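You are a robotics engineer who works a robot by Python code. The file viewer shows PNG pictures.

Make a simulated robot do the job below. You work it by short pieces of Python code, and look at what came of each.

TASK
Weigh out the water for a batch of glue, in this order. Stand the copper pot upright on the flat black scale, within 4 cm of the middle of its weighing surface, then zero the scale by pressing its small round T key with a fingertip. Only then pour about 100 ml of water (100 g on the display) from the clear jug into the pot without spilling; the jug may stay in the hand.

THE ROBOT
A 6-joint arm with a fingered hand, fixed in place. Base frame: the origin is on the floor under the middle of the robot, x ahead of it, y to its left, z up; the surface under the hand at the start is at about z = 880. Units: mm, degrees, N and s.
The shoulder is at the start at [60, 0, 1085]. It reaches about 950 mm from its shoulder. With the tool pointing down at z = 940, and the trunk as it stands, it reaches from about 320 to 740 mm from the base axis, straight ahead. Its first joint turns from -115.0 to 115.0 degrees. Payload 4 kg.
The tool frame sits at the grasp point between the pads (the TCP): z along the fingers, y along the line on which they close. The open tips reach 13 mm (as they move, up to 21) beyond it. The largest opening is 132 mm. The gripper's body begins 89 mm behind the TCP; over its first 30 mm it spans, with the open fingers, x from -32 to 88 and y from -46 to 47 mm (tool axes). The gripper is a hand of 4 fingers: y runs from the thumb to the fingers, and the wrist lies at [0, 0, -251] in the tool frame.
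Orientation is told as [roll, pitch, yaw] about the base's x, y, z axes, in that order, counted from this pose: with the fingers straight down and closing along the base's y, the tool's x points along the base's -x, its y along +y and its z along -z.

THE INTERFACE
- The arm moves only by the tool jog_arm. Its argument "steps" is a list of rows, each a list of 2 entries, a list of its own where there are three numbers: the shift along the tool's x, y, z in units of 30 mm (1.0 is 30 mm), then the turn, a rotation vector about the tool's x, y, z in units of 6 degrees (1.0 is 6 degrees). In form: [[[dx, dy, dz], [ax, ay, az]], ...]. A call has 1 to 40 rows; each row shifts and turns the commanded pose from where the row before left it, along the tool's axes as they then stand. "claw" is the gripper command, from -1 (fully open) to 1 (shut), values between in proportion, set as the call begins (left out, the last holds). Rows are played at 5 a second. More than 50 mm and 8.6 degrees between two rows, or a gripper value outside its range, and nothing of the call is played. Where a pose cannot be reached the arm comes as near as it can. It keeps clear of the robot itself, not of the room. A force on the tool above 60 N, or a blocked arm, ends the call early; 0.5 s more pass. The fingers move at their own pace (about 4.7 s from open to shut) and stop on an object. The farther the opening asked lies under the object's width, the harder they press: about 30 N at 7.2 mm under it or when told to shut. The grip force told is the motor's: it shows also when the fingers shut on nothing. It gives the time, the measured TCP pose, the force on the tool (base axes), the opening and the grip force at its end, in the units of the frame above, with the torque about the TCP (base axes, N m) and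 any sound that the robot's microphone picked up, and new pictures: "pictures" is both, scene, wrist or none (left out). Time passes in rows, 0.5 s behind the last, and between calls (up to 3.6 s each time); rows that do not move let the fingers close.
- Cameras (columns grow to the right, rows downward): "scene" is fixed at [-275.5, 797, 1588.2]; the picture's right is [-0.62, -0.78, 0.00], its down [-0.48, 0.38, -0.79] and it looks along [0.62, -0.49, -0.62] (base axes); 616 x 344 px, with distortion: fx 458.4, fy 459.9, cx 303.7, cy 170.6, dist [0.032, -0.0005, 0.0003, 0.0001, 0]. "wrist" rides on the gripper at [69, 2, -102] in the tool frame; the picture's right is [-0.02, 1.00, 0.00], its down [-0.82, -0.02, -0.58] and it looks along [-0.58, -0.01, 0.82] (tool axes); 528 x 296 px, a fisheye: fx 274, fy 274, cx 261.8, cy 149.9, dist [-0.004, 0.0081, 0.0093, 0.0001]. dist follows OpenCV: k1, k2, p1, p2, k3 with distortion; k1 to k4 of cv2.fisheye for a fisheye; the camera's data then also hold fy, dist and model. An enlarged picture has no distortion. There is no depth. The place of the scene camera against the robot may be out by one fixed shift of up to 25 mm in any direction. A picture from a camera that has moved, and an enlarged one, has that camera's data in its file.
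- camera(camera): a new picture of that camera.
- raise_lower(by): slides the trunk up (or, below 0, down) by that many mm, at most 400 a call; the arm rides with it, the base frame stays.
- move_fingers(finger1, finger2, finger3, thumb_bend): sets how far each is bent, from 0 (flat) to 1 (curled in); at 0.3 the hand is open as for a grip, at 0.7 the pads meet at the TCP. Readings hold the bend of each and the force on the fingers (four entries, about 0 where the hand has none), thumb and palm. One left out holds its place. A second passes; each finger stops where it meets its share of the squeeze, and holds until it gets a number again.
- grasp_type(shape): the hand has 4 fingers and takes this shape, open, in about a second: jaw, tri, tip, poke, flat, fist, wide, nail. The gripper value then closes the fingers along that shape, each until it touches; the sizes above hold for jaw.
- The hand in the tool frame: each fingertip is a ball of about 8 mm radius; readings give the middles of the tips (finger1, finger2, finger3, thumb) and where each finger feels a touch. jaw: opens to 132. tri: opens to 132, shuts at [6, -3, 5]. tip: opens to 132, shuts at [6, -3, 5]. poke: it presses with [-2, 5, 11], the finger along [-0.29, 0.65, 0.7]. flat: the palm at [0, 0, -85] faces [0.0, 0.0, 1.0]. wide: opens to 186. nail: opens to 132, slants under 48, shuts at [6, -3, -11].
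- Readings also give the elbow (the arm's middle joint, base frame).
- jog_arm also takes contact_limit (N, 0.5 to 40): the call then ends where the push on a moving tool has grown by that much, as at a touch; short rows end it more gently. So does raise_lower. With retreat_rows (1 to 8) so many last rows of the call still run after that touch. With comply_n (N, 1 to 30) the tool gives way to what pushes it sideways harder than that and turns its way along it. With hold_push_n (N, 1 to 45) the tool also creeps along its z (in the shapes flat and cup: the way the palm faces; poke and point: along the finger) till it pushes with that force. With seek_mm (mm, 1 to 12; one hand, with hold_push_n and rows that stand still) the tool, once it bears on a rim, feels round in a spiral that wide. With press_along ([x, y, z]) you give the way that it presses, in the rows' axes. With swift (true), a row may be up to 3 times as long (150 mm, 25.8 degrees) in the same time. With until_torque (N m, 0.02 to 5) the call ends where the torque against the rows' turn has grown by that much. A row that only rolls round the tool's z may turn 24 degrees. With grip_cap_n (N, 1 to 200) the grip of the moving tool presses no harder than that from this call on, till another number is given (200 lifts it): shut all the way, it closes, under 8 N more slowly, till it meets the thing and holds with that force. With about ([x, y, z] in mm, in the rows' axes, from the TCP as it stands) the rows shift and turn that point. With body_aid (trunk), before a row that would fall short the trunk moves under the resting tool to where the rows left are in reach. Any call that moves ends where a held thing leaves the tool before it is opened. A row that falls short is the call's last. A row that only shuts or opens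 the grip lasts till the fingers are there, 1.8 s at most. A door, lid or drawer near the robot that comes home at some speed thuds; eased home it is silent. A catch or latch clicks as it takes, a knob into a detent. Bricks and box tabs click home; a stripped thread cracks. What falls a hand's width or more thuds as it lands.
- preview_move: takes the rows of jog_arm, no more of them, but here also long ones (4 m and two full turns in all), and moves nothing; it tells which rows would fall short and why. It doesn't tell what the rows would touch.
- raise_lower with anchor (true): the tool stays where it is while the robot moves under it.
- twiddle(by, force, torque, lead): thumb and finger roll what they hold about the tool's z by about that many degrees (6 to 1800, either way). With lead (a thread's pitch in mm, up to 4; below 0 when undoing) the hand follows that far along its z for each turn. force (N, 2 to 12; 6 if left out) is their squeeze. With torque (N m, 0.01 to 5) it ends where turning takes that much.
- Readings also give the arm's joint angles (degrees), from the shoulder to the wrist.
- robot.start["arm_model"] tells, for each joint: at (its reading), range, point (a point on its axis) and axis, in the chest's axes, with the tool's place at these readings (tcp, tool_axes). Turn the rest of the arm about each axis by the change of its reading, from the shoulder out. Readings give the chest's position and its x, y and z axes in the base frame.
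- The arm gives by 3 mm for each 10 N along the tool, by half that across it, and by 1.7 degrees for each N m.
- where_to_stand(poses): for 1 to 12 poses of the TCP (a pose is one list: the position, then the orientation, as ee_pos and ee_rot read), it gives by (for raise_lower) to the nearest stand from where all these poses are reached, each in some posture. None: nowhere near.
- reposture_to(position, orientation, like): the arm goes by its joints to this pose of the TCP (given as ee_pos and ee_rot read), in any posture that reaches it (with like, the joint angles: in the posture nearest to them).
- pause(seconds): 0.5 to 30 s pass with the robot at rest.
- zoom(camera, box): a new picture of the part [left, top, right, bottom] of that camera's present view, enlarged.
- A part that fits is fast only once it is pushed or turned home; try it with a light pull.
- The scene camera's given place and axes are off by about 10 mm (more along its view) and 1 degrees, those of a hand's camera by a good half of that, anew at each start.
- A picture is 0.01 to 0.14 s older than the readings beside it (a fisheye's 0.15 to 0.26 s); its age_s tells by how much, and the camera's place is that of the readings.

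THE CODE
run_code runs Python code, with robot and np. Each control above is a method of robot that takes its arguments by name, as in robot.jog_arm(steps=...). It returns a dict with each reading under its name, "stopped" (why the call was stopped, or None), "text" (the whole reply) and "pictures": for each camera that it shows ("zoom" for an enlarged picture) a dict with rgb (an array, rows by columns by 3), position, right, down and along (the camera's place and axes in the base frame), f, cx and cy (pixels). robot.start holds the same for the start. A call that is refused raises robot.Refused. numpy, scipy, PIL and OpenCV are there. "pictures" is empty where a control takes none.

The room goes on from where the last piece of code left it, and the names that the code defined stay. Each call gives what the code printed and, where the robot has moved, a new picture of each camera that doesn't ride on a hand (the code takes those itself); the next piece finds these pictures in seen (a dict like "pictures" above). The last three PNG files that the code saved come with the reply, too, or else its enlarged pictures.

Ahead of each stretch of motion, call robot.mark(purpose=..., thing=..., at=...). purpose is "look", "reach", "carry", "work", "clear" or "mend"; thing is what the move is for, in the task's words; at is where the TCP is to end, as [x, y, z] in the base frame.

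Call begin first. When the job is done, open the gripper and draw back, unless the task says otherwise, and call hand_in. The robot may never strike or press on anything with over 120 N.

Request:
begin()

```text
The code runs in /workdir/runs/start0.
time: 0.0
ee_pos: [362.7, 320.2, 1222.8]
ee_rot: [0.0, -0.1, 0.2]
ft_force: [-0.1, 0.6, 0.1]
ft_torque: [-0.01, 0.01, 0.0]
opening: 131.8
finger_force: 0.0
shape: jaw
bend: [0.3, 0.3, 0.3, 0.3]
finger forces: [0.0, 0.0, 0.1, 0.0, 0.0, 0.1]
fingertips: [[17.9, 73.3, 5.4], [-17.5, 73.6, 4.4], [-17.3, -73.8, 5.0], [17.0, -74.0, 4.9]]
joint angles: [-46.6, 15.3, 0.0, 77.4, 0.0, 87.3, -43.5]
elbow: [154.2, 102.2, 1449.4]
trunk travel left (down, up): [-792.0, 198.0]
chest position: [-0.8, -0.9, 1084.4]
chest axes: [[1.0, 0.0004, 0.0], [-0.0004, 1.0, 0.0], [0.0, 0.0, 1.0]]
at 0 s; pictures: scene
```

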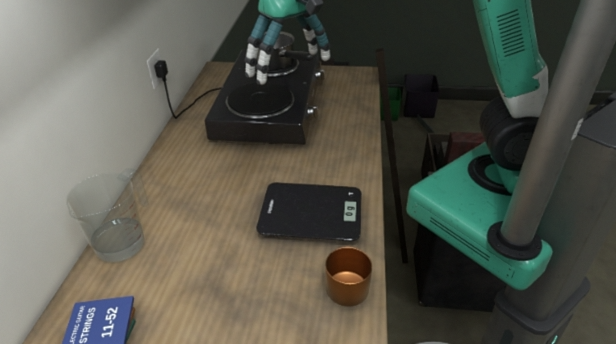

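```python
import numpy as np, cv2
from PIL import Image
print(robot.start.keys())
print(robot.start['arm_model'])
r=robot.camera(camera='wrist')
print(r['text'])
w0=r['pictures']['wrist']
print({k:v for k,v in w0.items() if k!='rgb'})
Image.fromarray(w0['rgb']).resize((1056,592),Image.LANCZOS).save('w0.png')
r=robot.camera(camera='scene')
s0=r['pictures']['scene']
print({k:v for k,v in s0.items() if k!='rgb'})
Image.fromarray(s0['rgb']).resize((1232,688),Image.LANCZOS).save('s0.png')
```

```text
dict_keys(['stopped', 'text', 'time', 'ee_pos', 'ee_rot', 'ft_force', 'ft_torque', 'opening', 'finger_force', 'shape', 'bend', 'finger forces', 'fingertips', 'joint angles', 'elbow', 'trunk travel left (down, up)', 'chest position', 'chest axes', 'pictures', 'arm_model'])
{'at': [-46.61, 15.31, 0.0, 77.41, -0.02, 87.31, -43.5], 'range': [[-112.0, 112.0], [-18.0, 155.0], [0.0, 0.0], [2.0, 147.0], [-164.0, 164.0], [-115.0, 115.0], [-172.0, 172.0]], 'point': [[60.0, 0.0, -100.0], [60.0, 0.0, 0.0], [81.2, 22.4, 112.8], [155.4, 100.9, 366.2], [222.5, 171.9, 398.8], [362.6, 320.1, 389.2], [362.6, 320.1, 319.2]], 'axis': [[0.0, 0.0, -1.0], [-0.7267, 0.6869, 0.0], [0.0, 0.0, 0.0], [-0.7267, 0.6869, 0.0], [0.6862, 0.7259, -0.0474], [-0.7267, 0.6869, -0.0004], [-0.0001, -0.0006, -1.0]], 'slides': [False, False, False, False, False, False, False], 'tcp': [362.6, 319.9, 137.8], 'tool_axes': [[-1.0, -0.002, 0.0001], [-0.002, 1.0, -0.0006], [-0.0001, -0.0006, -1.0]]}
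taken
{'position': array([ 293.3,  320.1, 1325.1]), 'right': array([ 0.0236,  0.9997, -0.0021]), 'down': array([ 0.8154, -0.018 ,  0.5787]), 'along': array([ 0.5784, -0.0154, -0.8156]), 'f': 274.0, 'cx': 261.8, 'cy': 149.9, 'fy': 274.0, 'dist': array([-0.004 ,  0.0081,  0.0093,  0.0001]), 'model': 'fisheye', 'age_s': 0.184}
{'position': array([-275.5,  797. , 1588.2]), 'right': array([-0.6227, -0.7824,  0.    ]), 'down': array([-0.483 ,  0.3844, -0.7868]), 'along': array([ 0.6156, -0.49  , -0.6173]), 'f': 458.4, 'cx': 303.7, 'cy': 170.6, 'fy': 459.9, 'dist': array([ 0.032 , -0.0005,  0.0003,  0.0001,  0.    ]), 'model': 'radial', 'age_s': 0.04}
at 0 s; pictures: w0.png, s0.png
```

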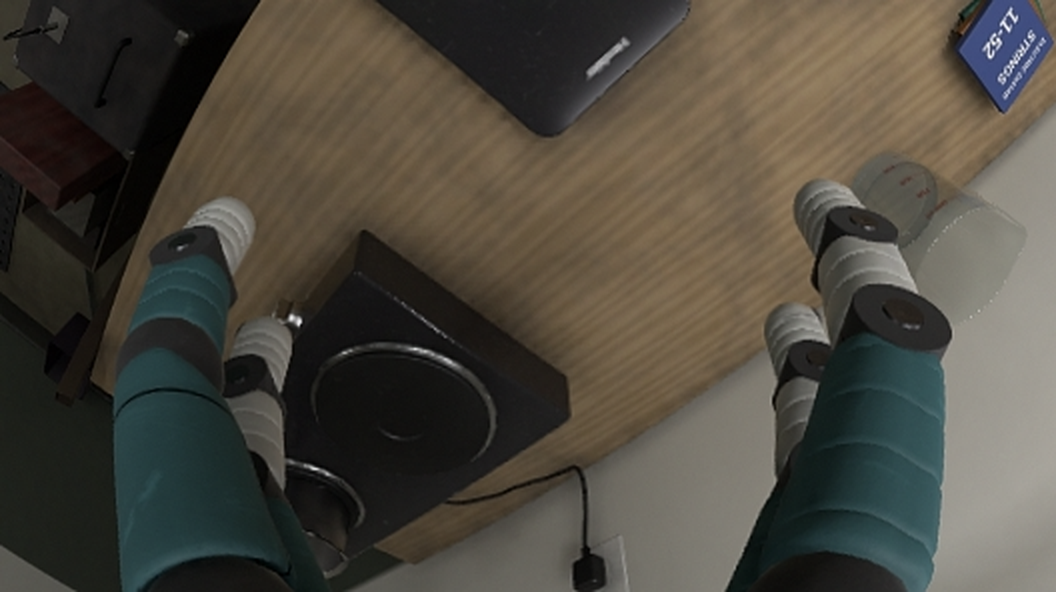

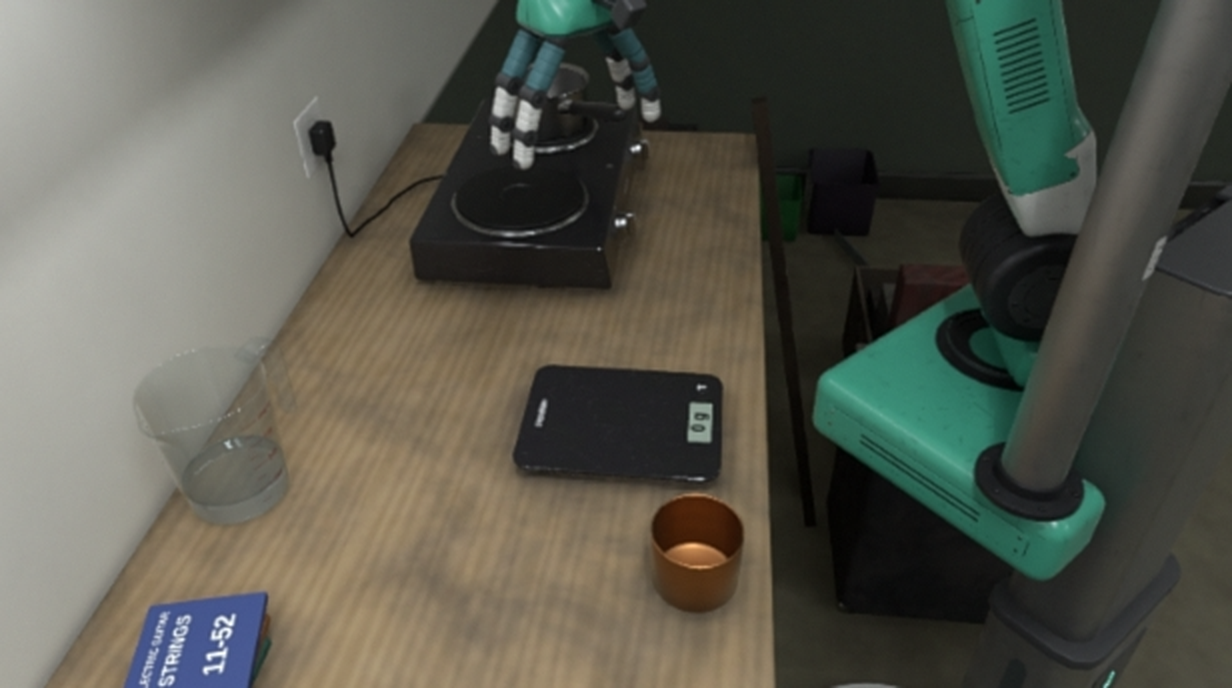

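```python
Z={}
for n,b in dict(scale=[245,170,375,250],pot=[300,235,400,315],jug=[50,160,170,270]).items():
    r=robot.zoom(camera='scene',box=b)
    Z[n]=r['pictures']['zoom']
    print(n,Z[n]['rgb'].shape,{k:v for k,v in Z[n].items() if k!='rgb'})
    Image.fromarray(Z[n]['rgb']).save(f'z_{n}.png')
```

```text
scale (346, 616, 3) {'position': array([-275.5,  797. , 1588.2]), 'right': array([-0.6227, -0.7824,  0.    ]), 'down': array([-0.483 ,  0.3844, -0.7868]), 'along': array([ 0.6156, -0.49  , -0.6173]), 'f': 1995.2, 'cx': 280.5, 'cy': 2.4, 'age_s': 0.04}
pot (346, 616, 3) {'position': array([-275.5,  797. , 1588.2]), 'right': array([-0.6227, -0.7824,  0.    ]), 'down': array([-0.483 ,  0.3844, -0.7868]), 'along': array([ 0.6156, -0.49  , -0.6173]), 'f': 2001.3, 'cx': 106.3, 'cy': -279.6, 'age_s': 0.04}
jug (346, 616, 3) {'position': array([-275.5,  797. , 1588.2]), 'right': array([-0.6227, -0.7824,  0.    ]), 'down': array([-0.483 ,  0.3844, -0.7868]), 'along': array([ 0.6156, -0.49  , -0.6173]), 'f': 1454.9, 'cx': 918.0, 'cy': 33.3, 'age_s': 0.04}
at 0 s; pictures: z_scale.png, z_pot.png, z_jug.png
```

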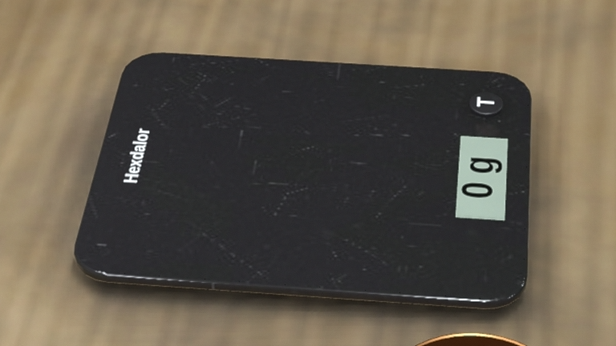

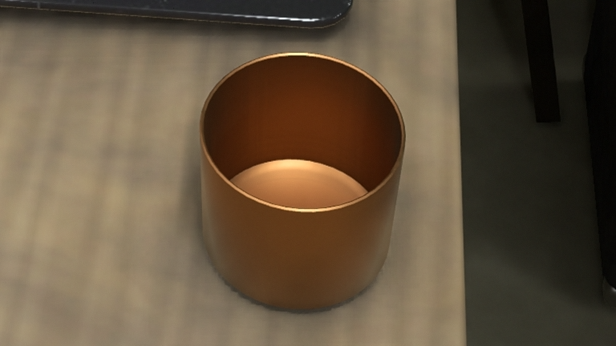

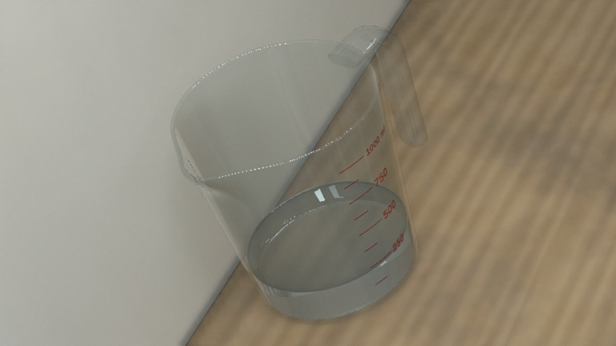

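```python
from scipy.spatial.transform import Rotation as Rot, Slerp
from scipy.optimize import least_squares
np.set_printoptions(precision=2,suppress=True,linewidth=160)
def camR(c): return np.stack([c['right'],c['down'],c['along']],1)
def Kmat(c): return np.array([[c['f'],0,c['cx']],[0,c.get('fy',c['f']),c['cy']],[0,0,1.]])
def ray(c,uv):
    uv=np.array(uv,float).reshape(-1,1,2); K=Kmat(c)
    m=c.get('model')
    if m=='fisheye': n=cv2.fisheye.undistortPoints(uv,K,np.array(c['dist'],float))
    elif m=='radial': n=cv2.undistortPoints(uv,K,np.array(c['dist'],float))
    else: n=cv2.undistortPoints(uv,K,None)
    n=n.reshape(-1,2); d=np.c_[n,np.ones(len(n))]@camR(c).T
    return d/np.linalg.norm(d,axis=1,keepdims=True)
def onz(c,uv,z):
    d=ray(c,uv); p=np.array(c['position']); return p+d*((z-p[2])/d[:,2])[:,None]
def proj(c,P):
    P=np.array(P,float).reshape(-1,3); q=(P-c['position'])@camR(c); K=Kmat(c); m=c.get('model')
    if m=='fisheye':
        r=np.hypot(q[:,0],q[:,1]); th=np.arctan2(r,q[:,2]); k=c['dist']
        td=th*(1+k[0]*th**2+k[1]*th**4+k[2]*th**6+k[3]*th**8)
        return np.c_[K[0,0]*td*q[:,0]/r+K[0,2],K[1,1]*td*q[:,1]/r+K[1,2]]
    return cv2.projectPoints(q,np.zeros(3),np.zeros(3),K,np.array(c['dist'],float) if m=='radial' else None)[0].reshape(-1,2)
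def tri(obs):
    A=np.zeros((3,3));b=np.zeros(3);L=[]
    for c,uv in obs:
        d=ray(c,uv)[0];M=np.eye(3)-np.outer(d,d);A+=M;b+=M@c['position'];L.append((M,c['position']))
    p=np.linalg.solve(A,b); return p,[float(np.linalg.norm(M@(p-o))) for M,o in L]
def zoom(cam,box,name,s=2):
    z=robot.zoom(camera=cam,box=box)['pictures']['zoom']
    im=Image.fromarray(z['rgb']); im.resize((im.width*s,im.height*s),Image.LANCZOS).save(name+'.png'); return z
Z['jugw']=zoom('wrist',[400,60,528,170],'a')
Z['jug2']=zoom('scene',[60,165,155,225],'b')
Z['scalew']=zoom('wrist',[180,0,360,90],'c')
print(Z['jugw']['rgb'].shape,{k:v for k,v in Z['jugw'].items() if k!='rgb'})
print('scale',onz(Z['scale'],[[130,50],[535,75],[527,305],[68,275],[486,103],[482,178]],900))
print('pot',onz(Z['pot'],[[297,311]],880))
print('jug',onz(Z['jug'],[[320,320]],880))
print('edge',onz(s0,[[378,70],[386,340]],880),'wall',onz(s0,[[205,63],[25,340]],880))
```

```text
(528, 528, 3) {'position': array([ 293.3,  320.1, 1325.1]), 'right': array([ 0.02,  1.  , -0.  ]), 'down': array([ 0.82, -0.02,  0.58]), 'along': array([ 0.58, -0.02, -0.82]), 'f': 551.2, 'cx': -305.0, 'cy': 374.5, 'age_s': 0.184}
scale [[428.9  340.62 900.  ]
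 [277.03 183.51 900.  ]
 [159.32 303.37 900.  ]
 [309.33 460.73 900.  ]
 [276.67 219.6  900.  ]
 [235.93 260.53 900.  ]]
pot [[ 69.41 420.92 880.  ]]
jug [[436.39 712.03 880.  ]]
edge [[ 710.48 -316.29  880.  ]
 [ -19.33  414.62  880.  ]] wall [[1131.85  124.78  880.  ]
 [ 362.67  889.39  880.  ]]
at 0 s; pictures: a.png, b.png, c.png
```

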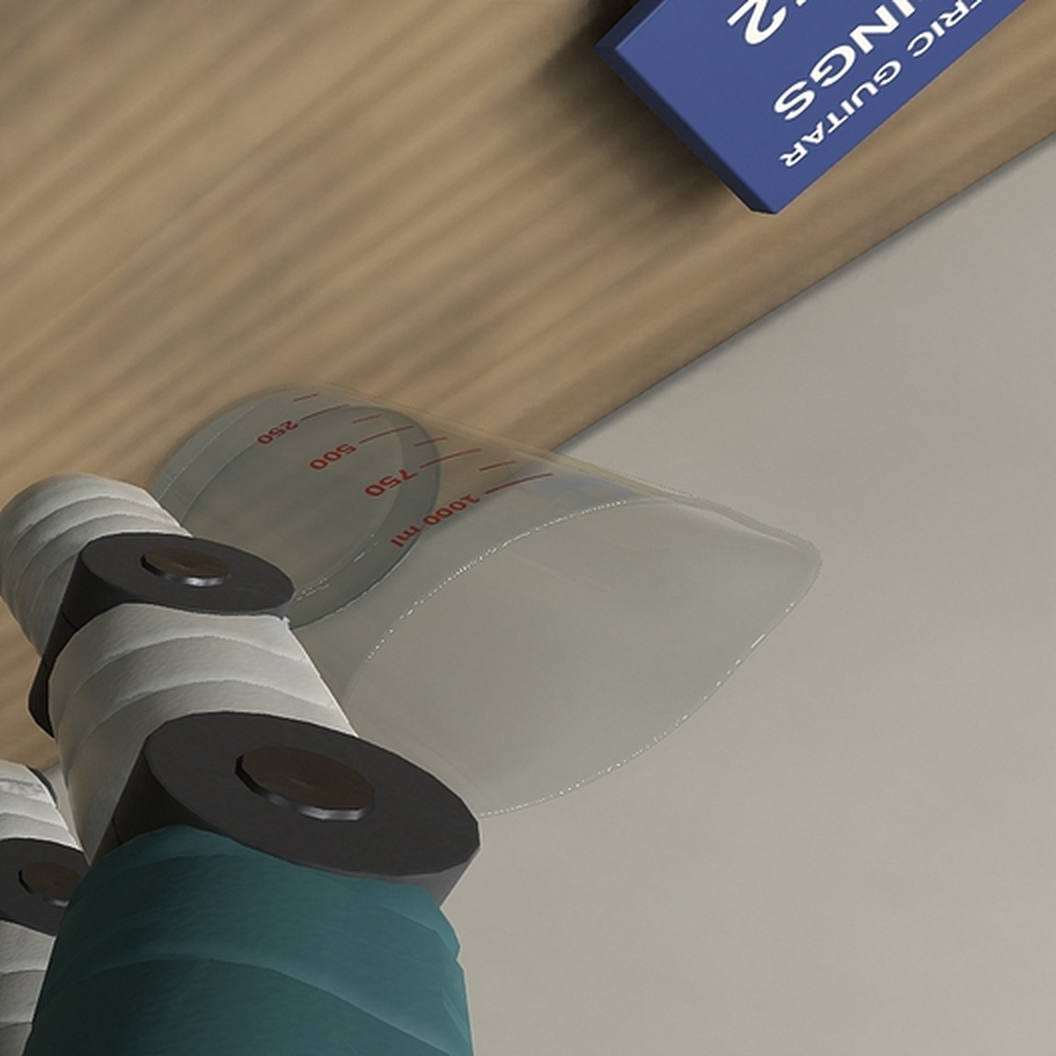

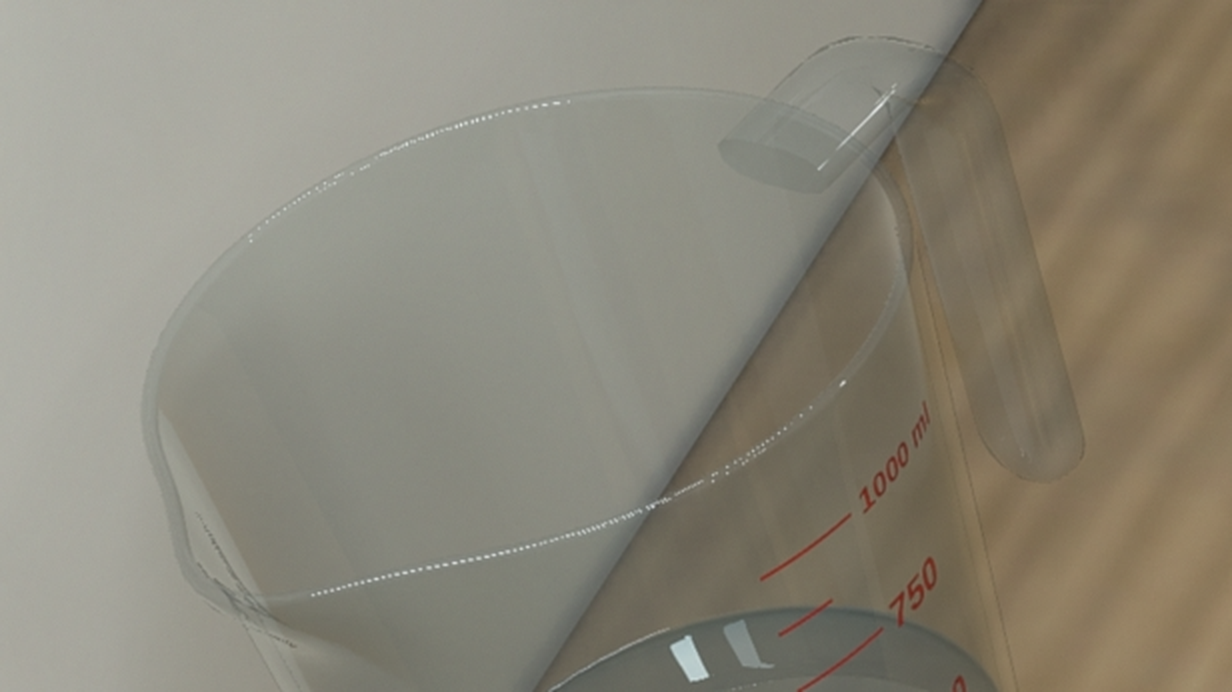

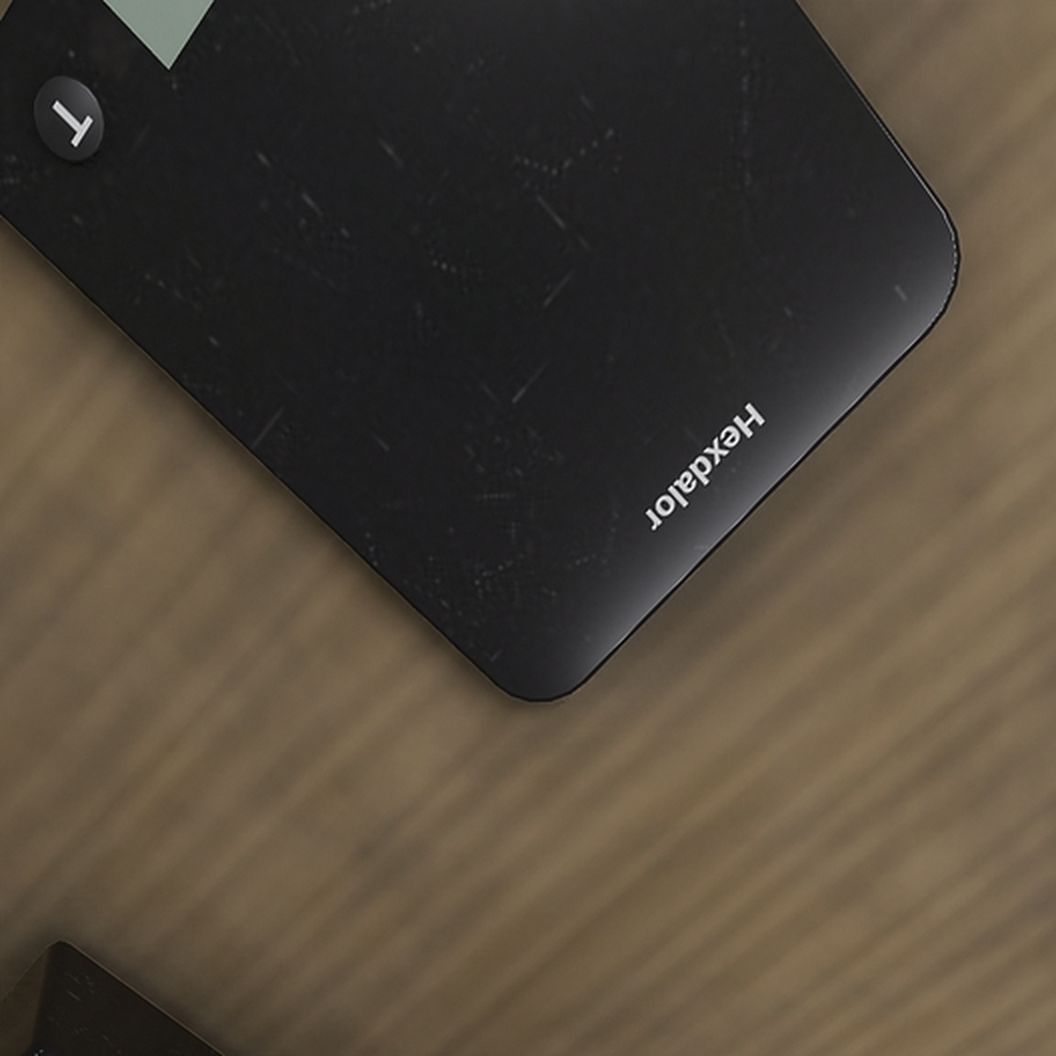

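```python
h=lambda u,v:((u-0.5)/2,(v-0.5)/2)
print('T',tri([(Z['scale'],(486,102)),(Z['scalew'],h(72,122))]))
print('disp',tri([(Z['scale'],(459,135)),(Z['scalew'],h(169,68))]))
print('H',tri([(Z['scale'],(124,182)),(Z['scalew'],h(764,420))]))
print('1000a',tri([(Z['jug2'],h(761,579)),(Z['jugw'],h(552,475))]))
print('1000b',tri([(Z['jug2'],h(851,514)),(Z['jugw'],h(485,492))]))
Z['hand']=zoom('scene',[220,10,350,90],'a')
Z['pack']=zoom('scene',[50,285,150,344],'b')
Z['hot']=zoom('scene',[140,40,340,150],'c')
```

```text
T (array([284.86, 214.63, 891.86]), [2.5317222921484555, 2.5317222921484905])
disp (array([275.1 , 241.56, 890.56]), [1.5153820406400318, 1.5153820406402012])
H (array([357.55, 397.78, 888.87]), [2.2067172129446, 2.206717212944517])
1000a (array([428.74, 676.2 , 993.81]), [2.6213618769105715, 2.6213618769103855])
1000b (array([434.18, 658.84, 993.77]), [2.329002365974898, 2.3290023659750374])
at 0 s; pictures: a.png, b.png, c.png
```

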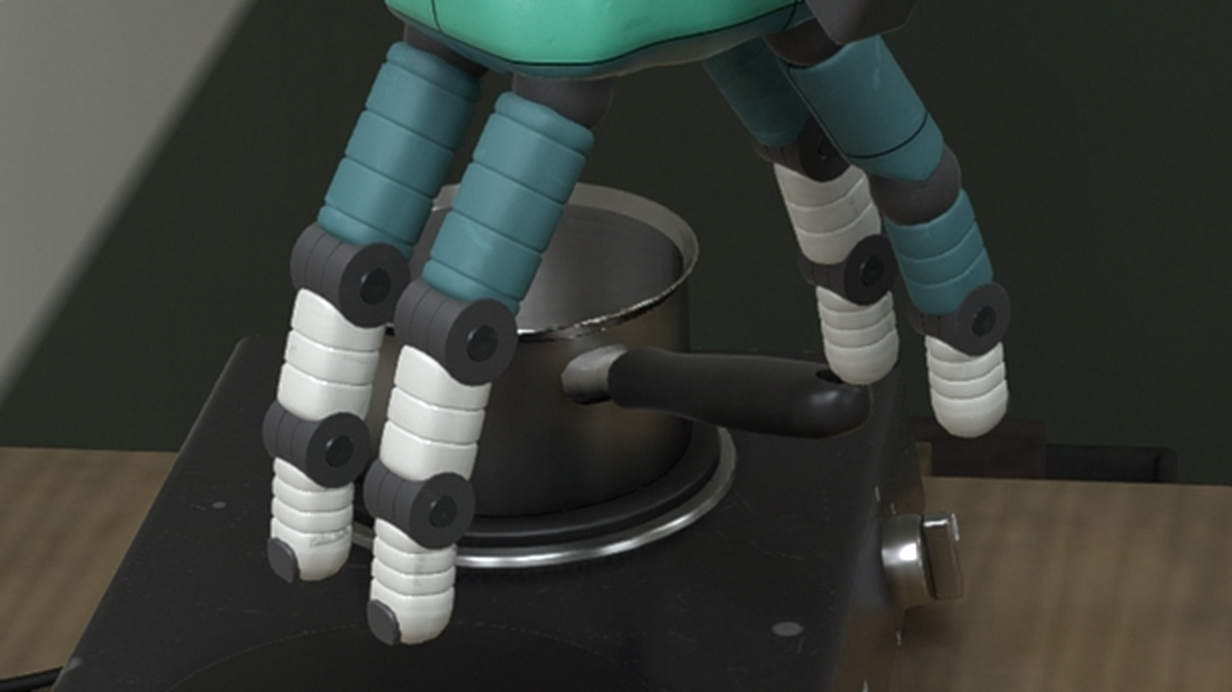

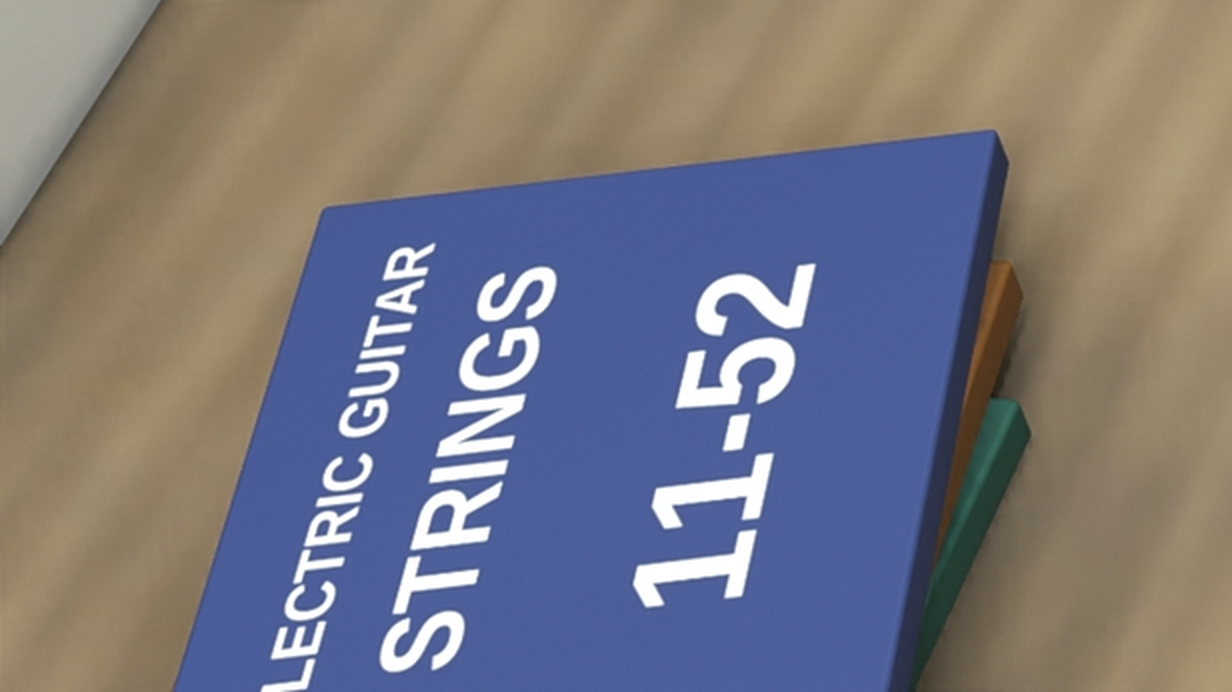

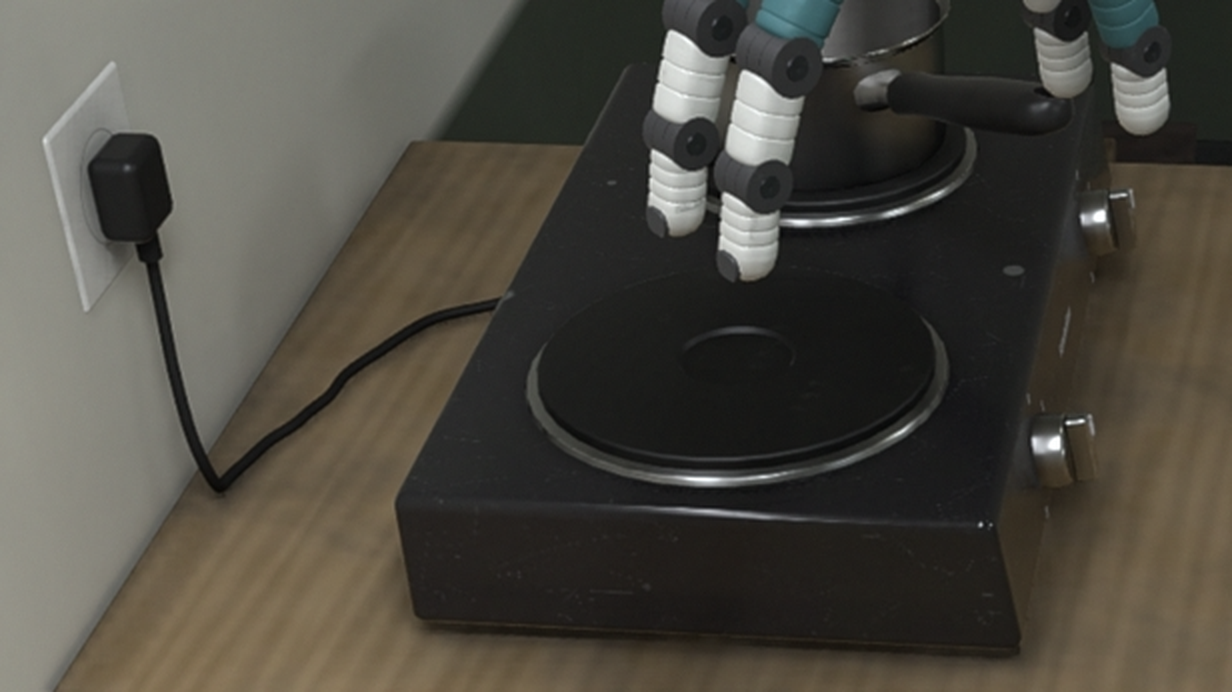

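```python
R0=np.diag([-1.,1,-1])
def rpy2R(rpy): return Rot.from_euler('xyz',rpy,degrees=True).as_matrix()@R0
def R2rpy(R): return Rot.from_matrix(R@R0).as_euler('xyz',degrees=True)
st=robot.start
P0=np.array(st['ee_pos']);Rs=rpy2R(st['ee_rot'])
tips=np.array(st['fingertips'])@Rs.T+P0
print(tips); print(proj(Z['hand'],tips)*2); print(proj(w0,tips)*2)
Z['wl']=zoom('wrist',[60,80,200,220],'a'); print(proj(Z['wl'],tips)*2)
Z['wr']=zoom('wrist',[350,70,480,200],'b'); print(proj(Z['wr'],tips)*2)
Z['wh']=zoom('wrist',[180,160,330,296],'c')
```

```text
[[ 344.55  393.44 1217.37]
 [ 379.95  393.86 1218.43]
 [ 380.27  246.46 1217.83]
 [ 345.97  246.14 1217.87]]
[[429.87 586.47]
 [330.58 520.99]
 [878.07 341.16]
 [978.7  390.73]]
[[833.78 209.04]
 [802.59 327.69]
 [264.11 336.76]
 [225.69 226.72]]
[[2370.18  243.4 ]
 [2244.5   611.06]
 [ 627.22  637.09]
 [ 483.71  301.62]]
[[  450.3    362.08]
 [  328.47   718.47]
 [-1239.25   743.71]
 [-1378.37   418.52]]
at 0 s; pictures: a.png, b.png, c.png
```

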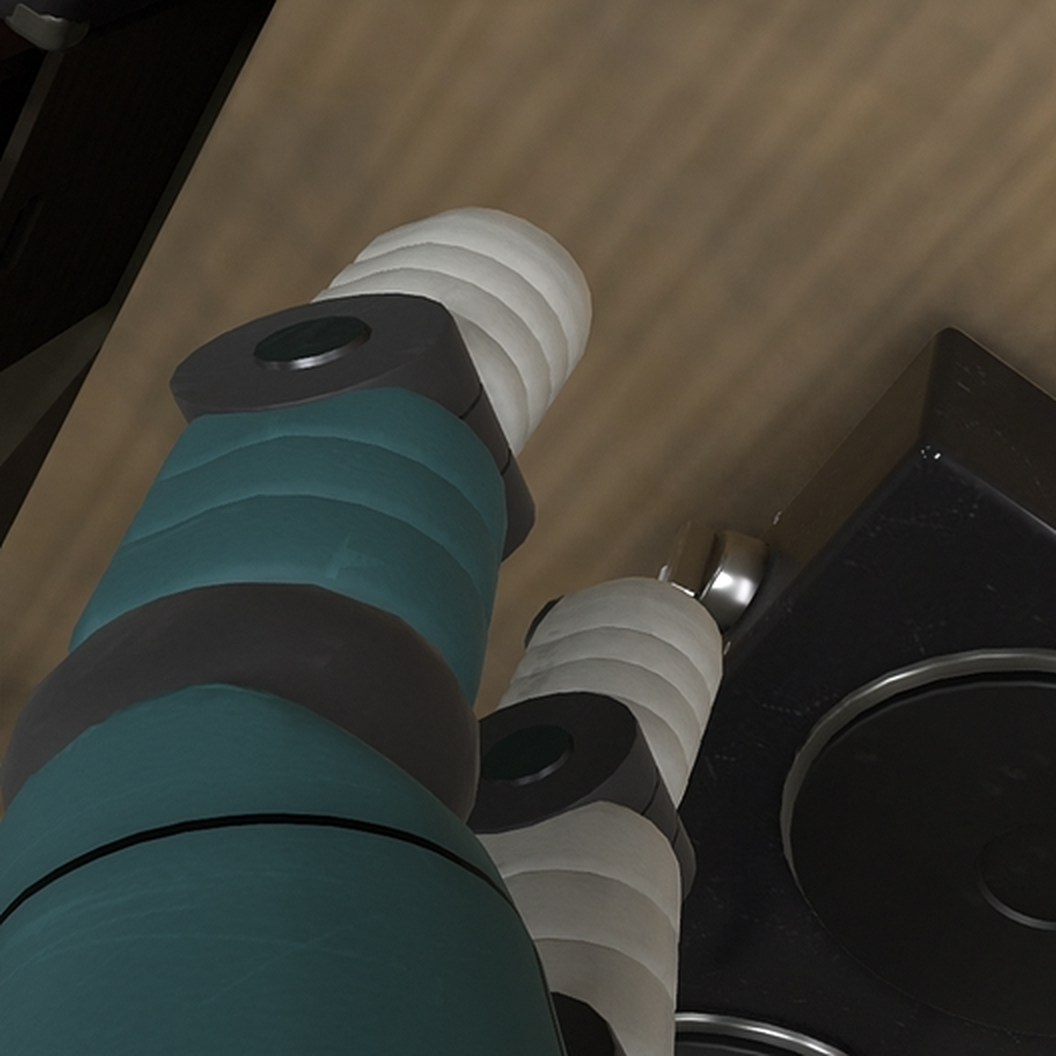

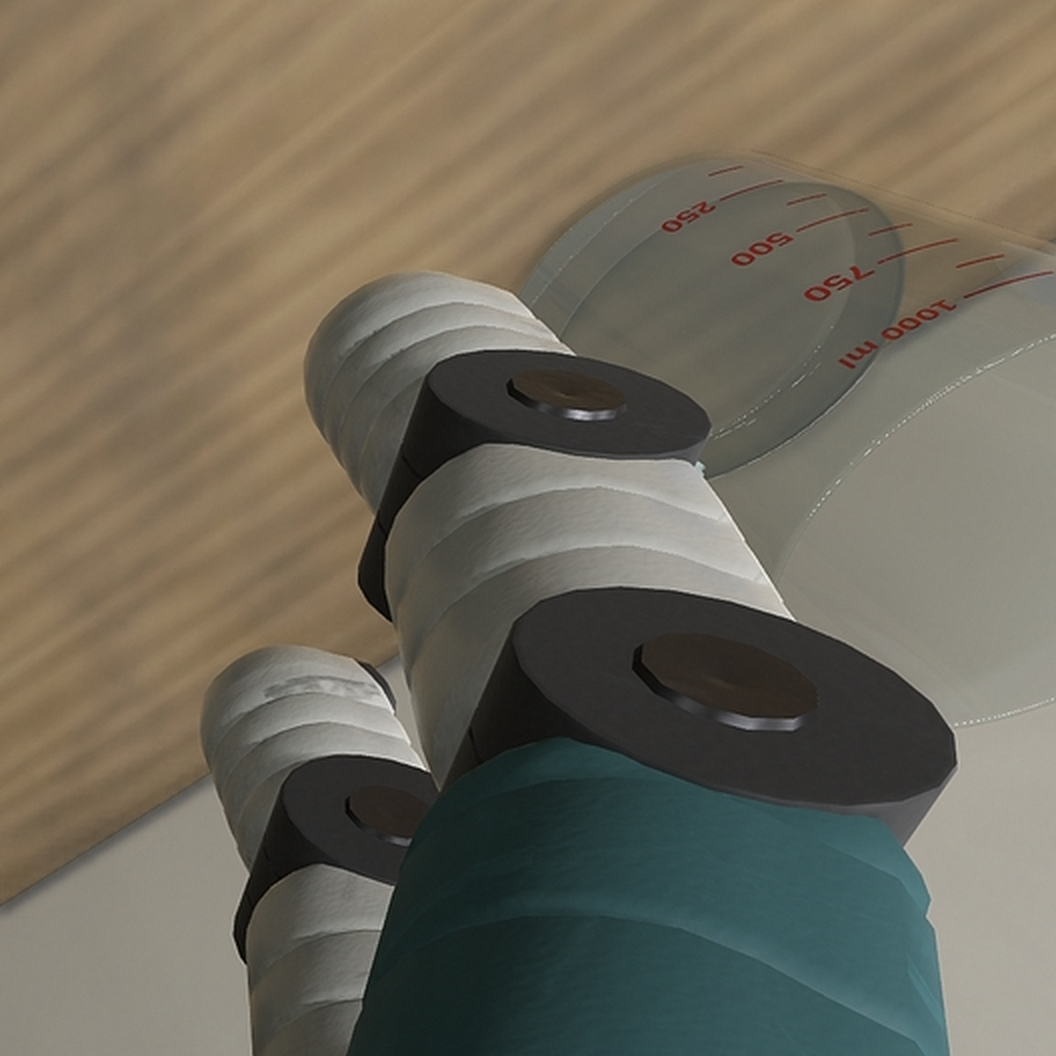

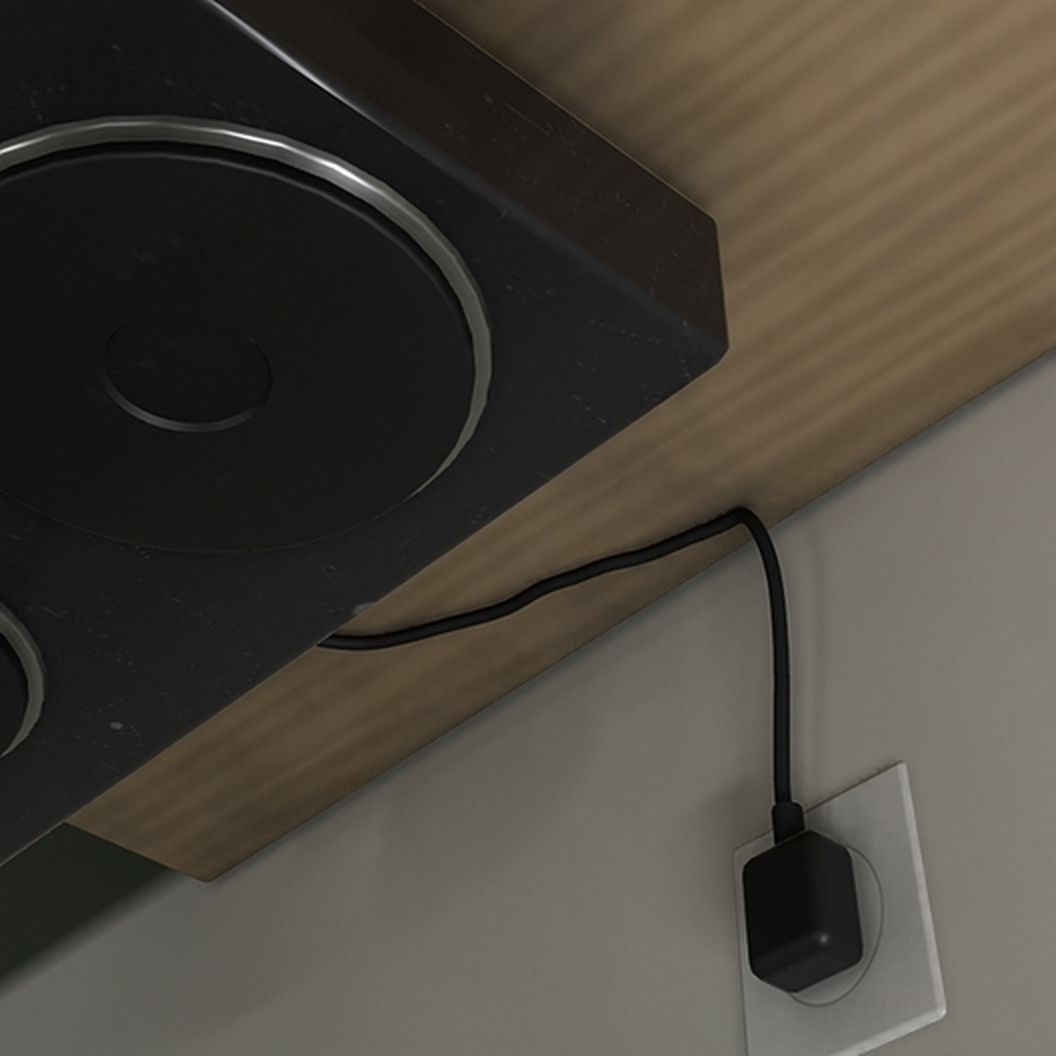

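```python
def isscene(c): return abs(c['position'][0]+275.5)<0.2 and abs(c['position'][2]-1588.2)<0.2
CAL=np.zeros(12)
def cor(c,x=None):
    x=CAL if x is None else x
    d=dict(c); R=camR(c); k=x[:6] if isscene(c) else x[6:12]
    R2=R@Rot.from_rotvec(np.radians(k[3:])).as_matrix()
    d['position']=np.array(c['position'])+R@k[:3]; d['right'],d['down'],d['along']=R2.T
    return d
known=[(Z['hand'],h(*uv),tips[i],1.5) for i,uv in enumerate([(412,604),(311,541),(862,348),(970,400)])]
known+=[(Z['wl'],h(475,315),tips[3],5),(Z['wl'],h(622,668),tips[2],5),(Z['wr'],h(425,378),tips[0],5),(Z['wr'],h(300,728),tips[1],5)]
feat={'T':[(Z['scale'],(486,102)),(Z['scalew'],h(72,122))],
'disp':[(Z['scale'],(459,135)),(Z['scalew'],h(169,68))],
'H':[(Z['scale'],(124,182)),(Z['scalew'],h(764,420))],
'1000a':[(Z['jug2'],h(761,579)),(Z['jugw'],h(552,475))],
'1000b':[(Z['jug2'],h(851,514)),(Z['jugw'],h(485,492))],
'p1':[(Z['pack'],h(324,209)),(Z['jugw'],h(777,211))],
'p2':[(Z['pack'],h(993,131)),(Z['jugw'],h(612,47))],
'R':[(Z['pack'],h(434,244)),(Z['jugw'],h(779,157))],
'o1':[(Z['hot'],h(44,141)),(Z['wh'],h(946,1015))],
'o2':[(Z['hot'],h(86,310)),(Z['wh'],h(903,762))],
'kink':[(Z['hot'],h(219,486)),(Z['wh'],h(742,515))],
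'tc':[(Z['hot'],h(412,142)),(Z['wh'],h(208,882))],
'dot':[(Z['hot'],h(611,183)),(Z['wh'],h(116,726))],
'dot2':[(Z['hot'],h(647,587)),(Z['wh'],h(488,99))]}
zcon={'tc':(880,4)}
def bundle():
    global CAL,PT
    names=list(feat); X0=np.r_[CAL,np.concatenate([tri([(cor(c),uv) for c,uv in feat[n]])[0] for n in names])]
    def res(x):
        r=[x[:3]/12,x[3:6]/0.8,x[6:9]/4,x[9:12]/0.5]
        for c,uv,P,s in known: r.append((proj(cor(c,x),P)[0]-uv)/s)
        for i,n in enumerate(names):
            P=x[12+3*i:15+3*i]
            for c,uv in feat[n]: r.append((proj(cor(c,x),P)[0]-uv)/max(0.7,c['f']*(0.0005 if isscene(c) else 0.0015)))
            if n in zcon: r.append([(P[2]-zcon[n][0])/zcon[n][1]])
        i,j=names.index('disp'),names.index('H'); r.append([(x[14+3*i]-x[14+3*j])/0.5])
        return np.concatenate(r)
    s=least_squares(res,X0,loss='soft_l1',f_scale=2); CAL=s.x[:12]; PT={n:s.x[12+3*i:15+3*i] for i,n in enumerate(names)}
    sd=np.sqrt(np.diag(np.linalg.inv(s.jac.T@s.jac)))
    print('CAL',CAL,'\nsd',sd[:12],'cost',s.cost,'maxres',np.abs(s.fun).max())
    for i,n in enumerate(names): print(n,PT[n],sd[12+3*i:15+3*i])
bundle()
Z['pot']=zoom('scene',[310,242,390,310],'a')
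Z['jug']=zoom('scene',[60,165,160,268],'b')
Z['jug3']=zoom('scene',[70,210,165,266],'c')
```

```text
CAL [12.68 -1.82  9.07  0.15 -0.83  0.77  1.42 -0.41 -1.46  0.37 -0.03  0.39] 
sd [4.88 4.18 4.06 0.27 0.32 0.22 1.05 0.91 0.66 0.34 0.31 0.21] cost 11.20320394715208 maxres 1.5924572397808563
T [281.93 221.72 903.08] [2.04 1.41 2.48]
disp [272.36 247.79 901.44] [1.99 1.34 2.24]
H [353.86 400.   901.24] [2.24 1.32 2.2 ]
1000a [ 426.32  671.83 1003.37] [2.39 2.2  1.83]
1000b [ 431.62  654.73 1003.32] [2.34 2.13 1.79]
p1 [372.07 797.92 909.01] [3.2  2.92 2.68]
p2 [322.21 713.43 908.03] [2.84 2.4  2.54]
R [355.14 787.   909.06] [3.14 2.82 2.67]
o1 [ 851.72  418.08 1082.76] [4.59 2.74 2.56]
o2 [ 851.93  417.69 1002.62] [5.16 2.94 2.7 ]
kink [864.83 371.69 888.99] [6.35 3.27 3.3 ]
tc [1161.3   106.62  880.55] [12.75  5.95  3.79]
dot [896.82 125.8  956.04] [9.79 4.75 4.39]
dot2 [621.84 284.42 917.94] [3.93 2.11 2.57]
at 0 s; pictures: a.png, b.png, c.png
```

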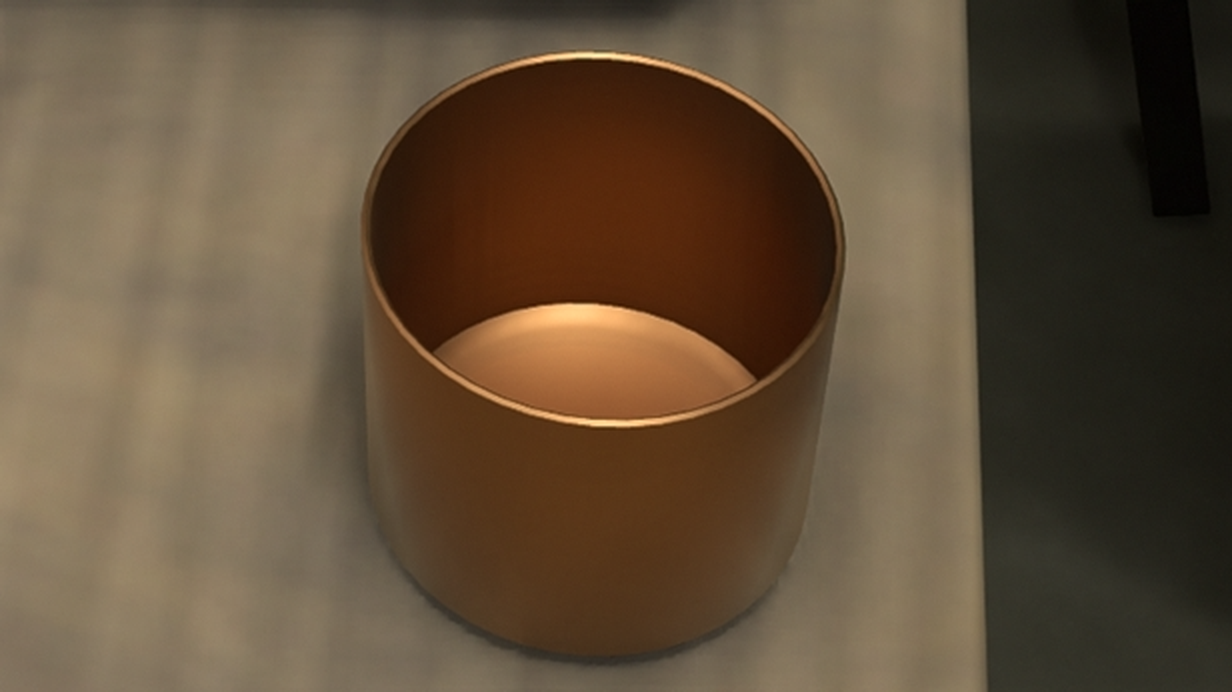

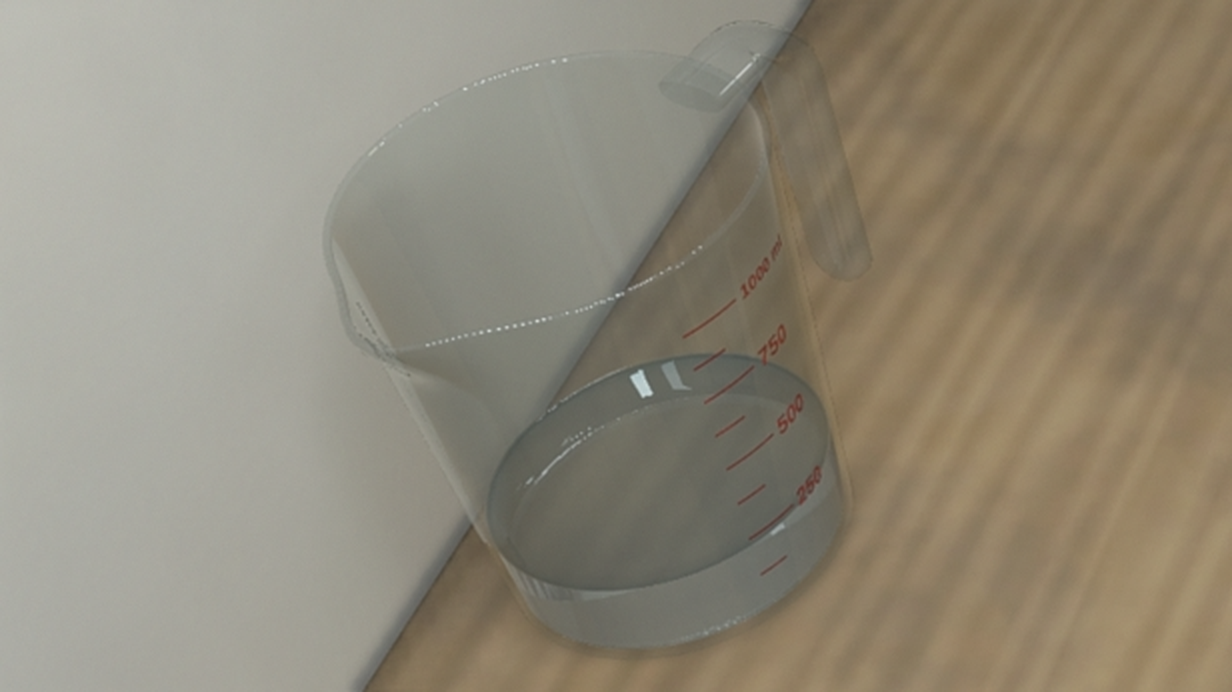

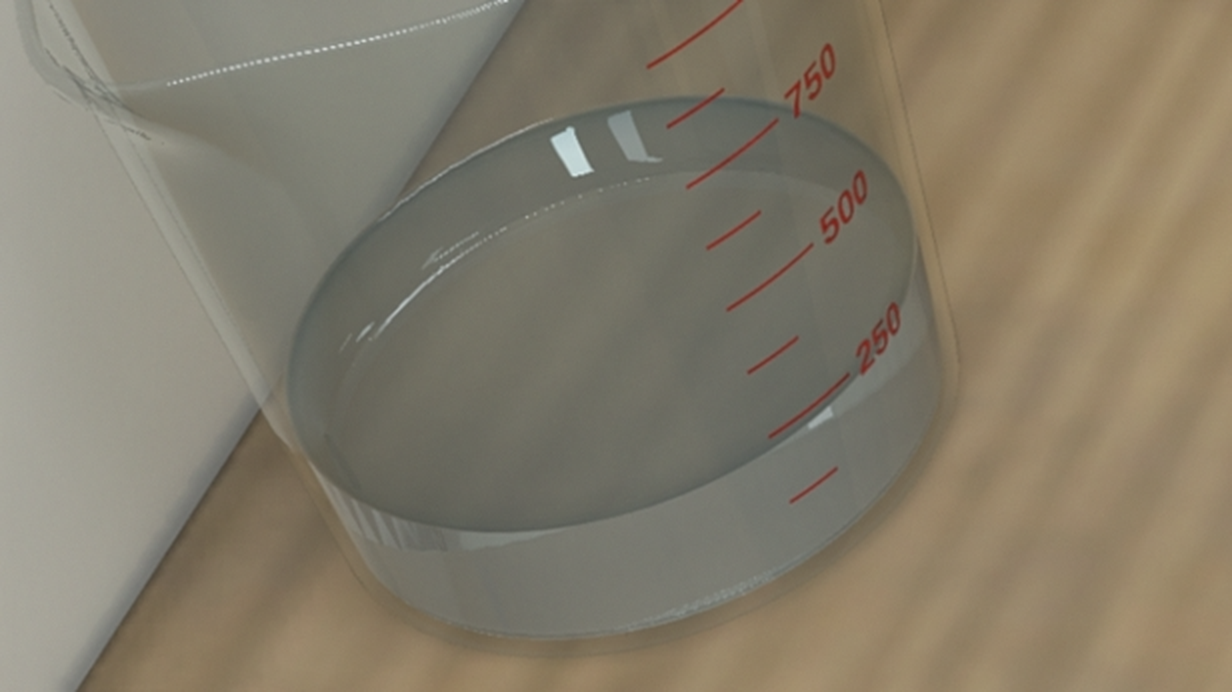

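```python
H=lambda L:[h(*p) for p in L]
potrim=H([(361,225),(385,150),(450,88),(520,59),(595,50),(700,72),(790,130),(832,190),(846,250),(825,325),(760,390),(690,419),(620,429),(530,416),(440,372),(385,312)])
potbot=H([(425,590),(480,632),(540,652),(600,658),(660,652),(720,628),(770,590)])
def fitpot(zt=880):
    c=cor(Z['pot'])
    def res(x):
        a=onz(c,potrim,zt+x[3]);b=onz(c,potbot,zt+1)
        return np.r_[np.hypot(*(a[:,:2]-x[:2]).T)-x[2],np.hypot(*(b[:,:2]-x[:2]).T)-x[4]]
    s=least_squares(res,[110,390,45,70,45]); print('pot',s.x,np.abs(s.fun).max()); return s.x
pot=fitpot()
jrim_s=H([(141,410),(160,335),(250,232),(380,152),(500,108),(640,87),(760,97),(895,190),(914,250),(890,330),(843,388),(750,460)])
jrim_w=H([(345,700),(372,650),(430,590),(500,544),(560,517),(490,816),(570,792),(650,748),(720,688)])
jbot=H([(400,618),(470,648),(550,657),(660,642),(780,595),(880,525),(945,440),(960,380)])
jwat=H([(288,380),(320,280),(420,188),(550,120),(690,96),(800,112),(890,170),(916,240),(890,335),(760,452),(640,505),(510,531),(400,515),(320,465)])
def fitjug(zt=880):
    def res(x):
        rr=lambda P:np.hypot(*(P[:,:2]-x[:2]).T)
        return np.r_[rr(onz(cor(Z['jug2']),jrim_s,x[3]))-x[2],rr(onz(cor(Z['jugw']),jrim_w,x[3]))-x[2],rr(onz(cor(Z['jug3']),jbot,zt+1))-x[4],rr(onz(cor(Z['jug3']),jwat,x[5]))-x[6]]
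    s=least_squares(res,[480,680,60,1030,50,910,50]); print('jug',s.x,s.fun); return s.x
jug=fitjug()
print('spout',onz(cor(Z['jug2']),H([(205,595),(185,575),(230,610)]),jug[3]),onz(cor(Z['jugw']),H([(820,555)]),jug[3]),tri([(cor(Z['jug2']),h(205,595)),(cor(Z['jugw']),h(819,553))]))
print('scale',onz(cor(Z['scale']),[[130,50],[535,75],[527,305],[68,275],[482,178]],901.3))
print('edge',onz(cor(s0),[[378,70],[386,340]],880),'wall',onz(cor(s0),[[205,63],[25,340]],880))
```

```text
pot [106.61 392.41  42.02  67.41  39.91] 0.48402638762242134
jug [ 483.36  681.41   59.41 1026.78   47.7   913.65   49.18] [-0.01  0.   -0.58 -0.63 -0.23 -0.28 -0.35 -0.98  0.24  0.8   0.56  0.26 -0.72 -0.15  0.12 -0.12 -0.17  0.2   0.68  0.68  0.69  0.9   0.   -0.67 -1.31 -1.35
 -0.32  1.11  1.63 -0.07  0.52 -0.5   0.36 -0.05 -0.49 -0.07  0.37  0.84 -0.33 -0.58  0.28 -0.08 -0.19]
spout [[ 448.81  743.77 1026.78]
 [ 455.4   744.8  1026.78]
 [ 442.93  741.81 1026.78]] [[ 444.21  740.07 1026.78]] (array([ 445.99,  743.12, 1026.24]), [2.259788381325375, 2.259788381325133])
scale [[437.06 338.05 901.3 ]
 [282.51 184.61 901.3 ]
 [165.4  303.15 901.3 ]
 [317.32 457.58 901.3 ]
 [241.87 260.51 901.3 ]]
edge [[ 715.31 -310.71  880.  ]
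 [ -11.61  412.95  880.  ]] wall [[1156.51  117.1   880.  ]
 [ 376.85  886.83  880.  ]]
at 0 s; pictures: none, as the robot has not moved
```

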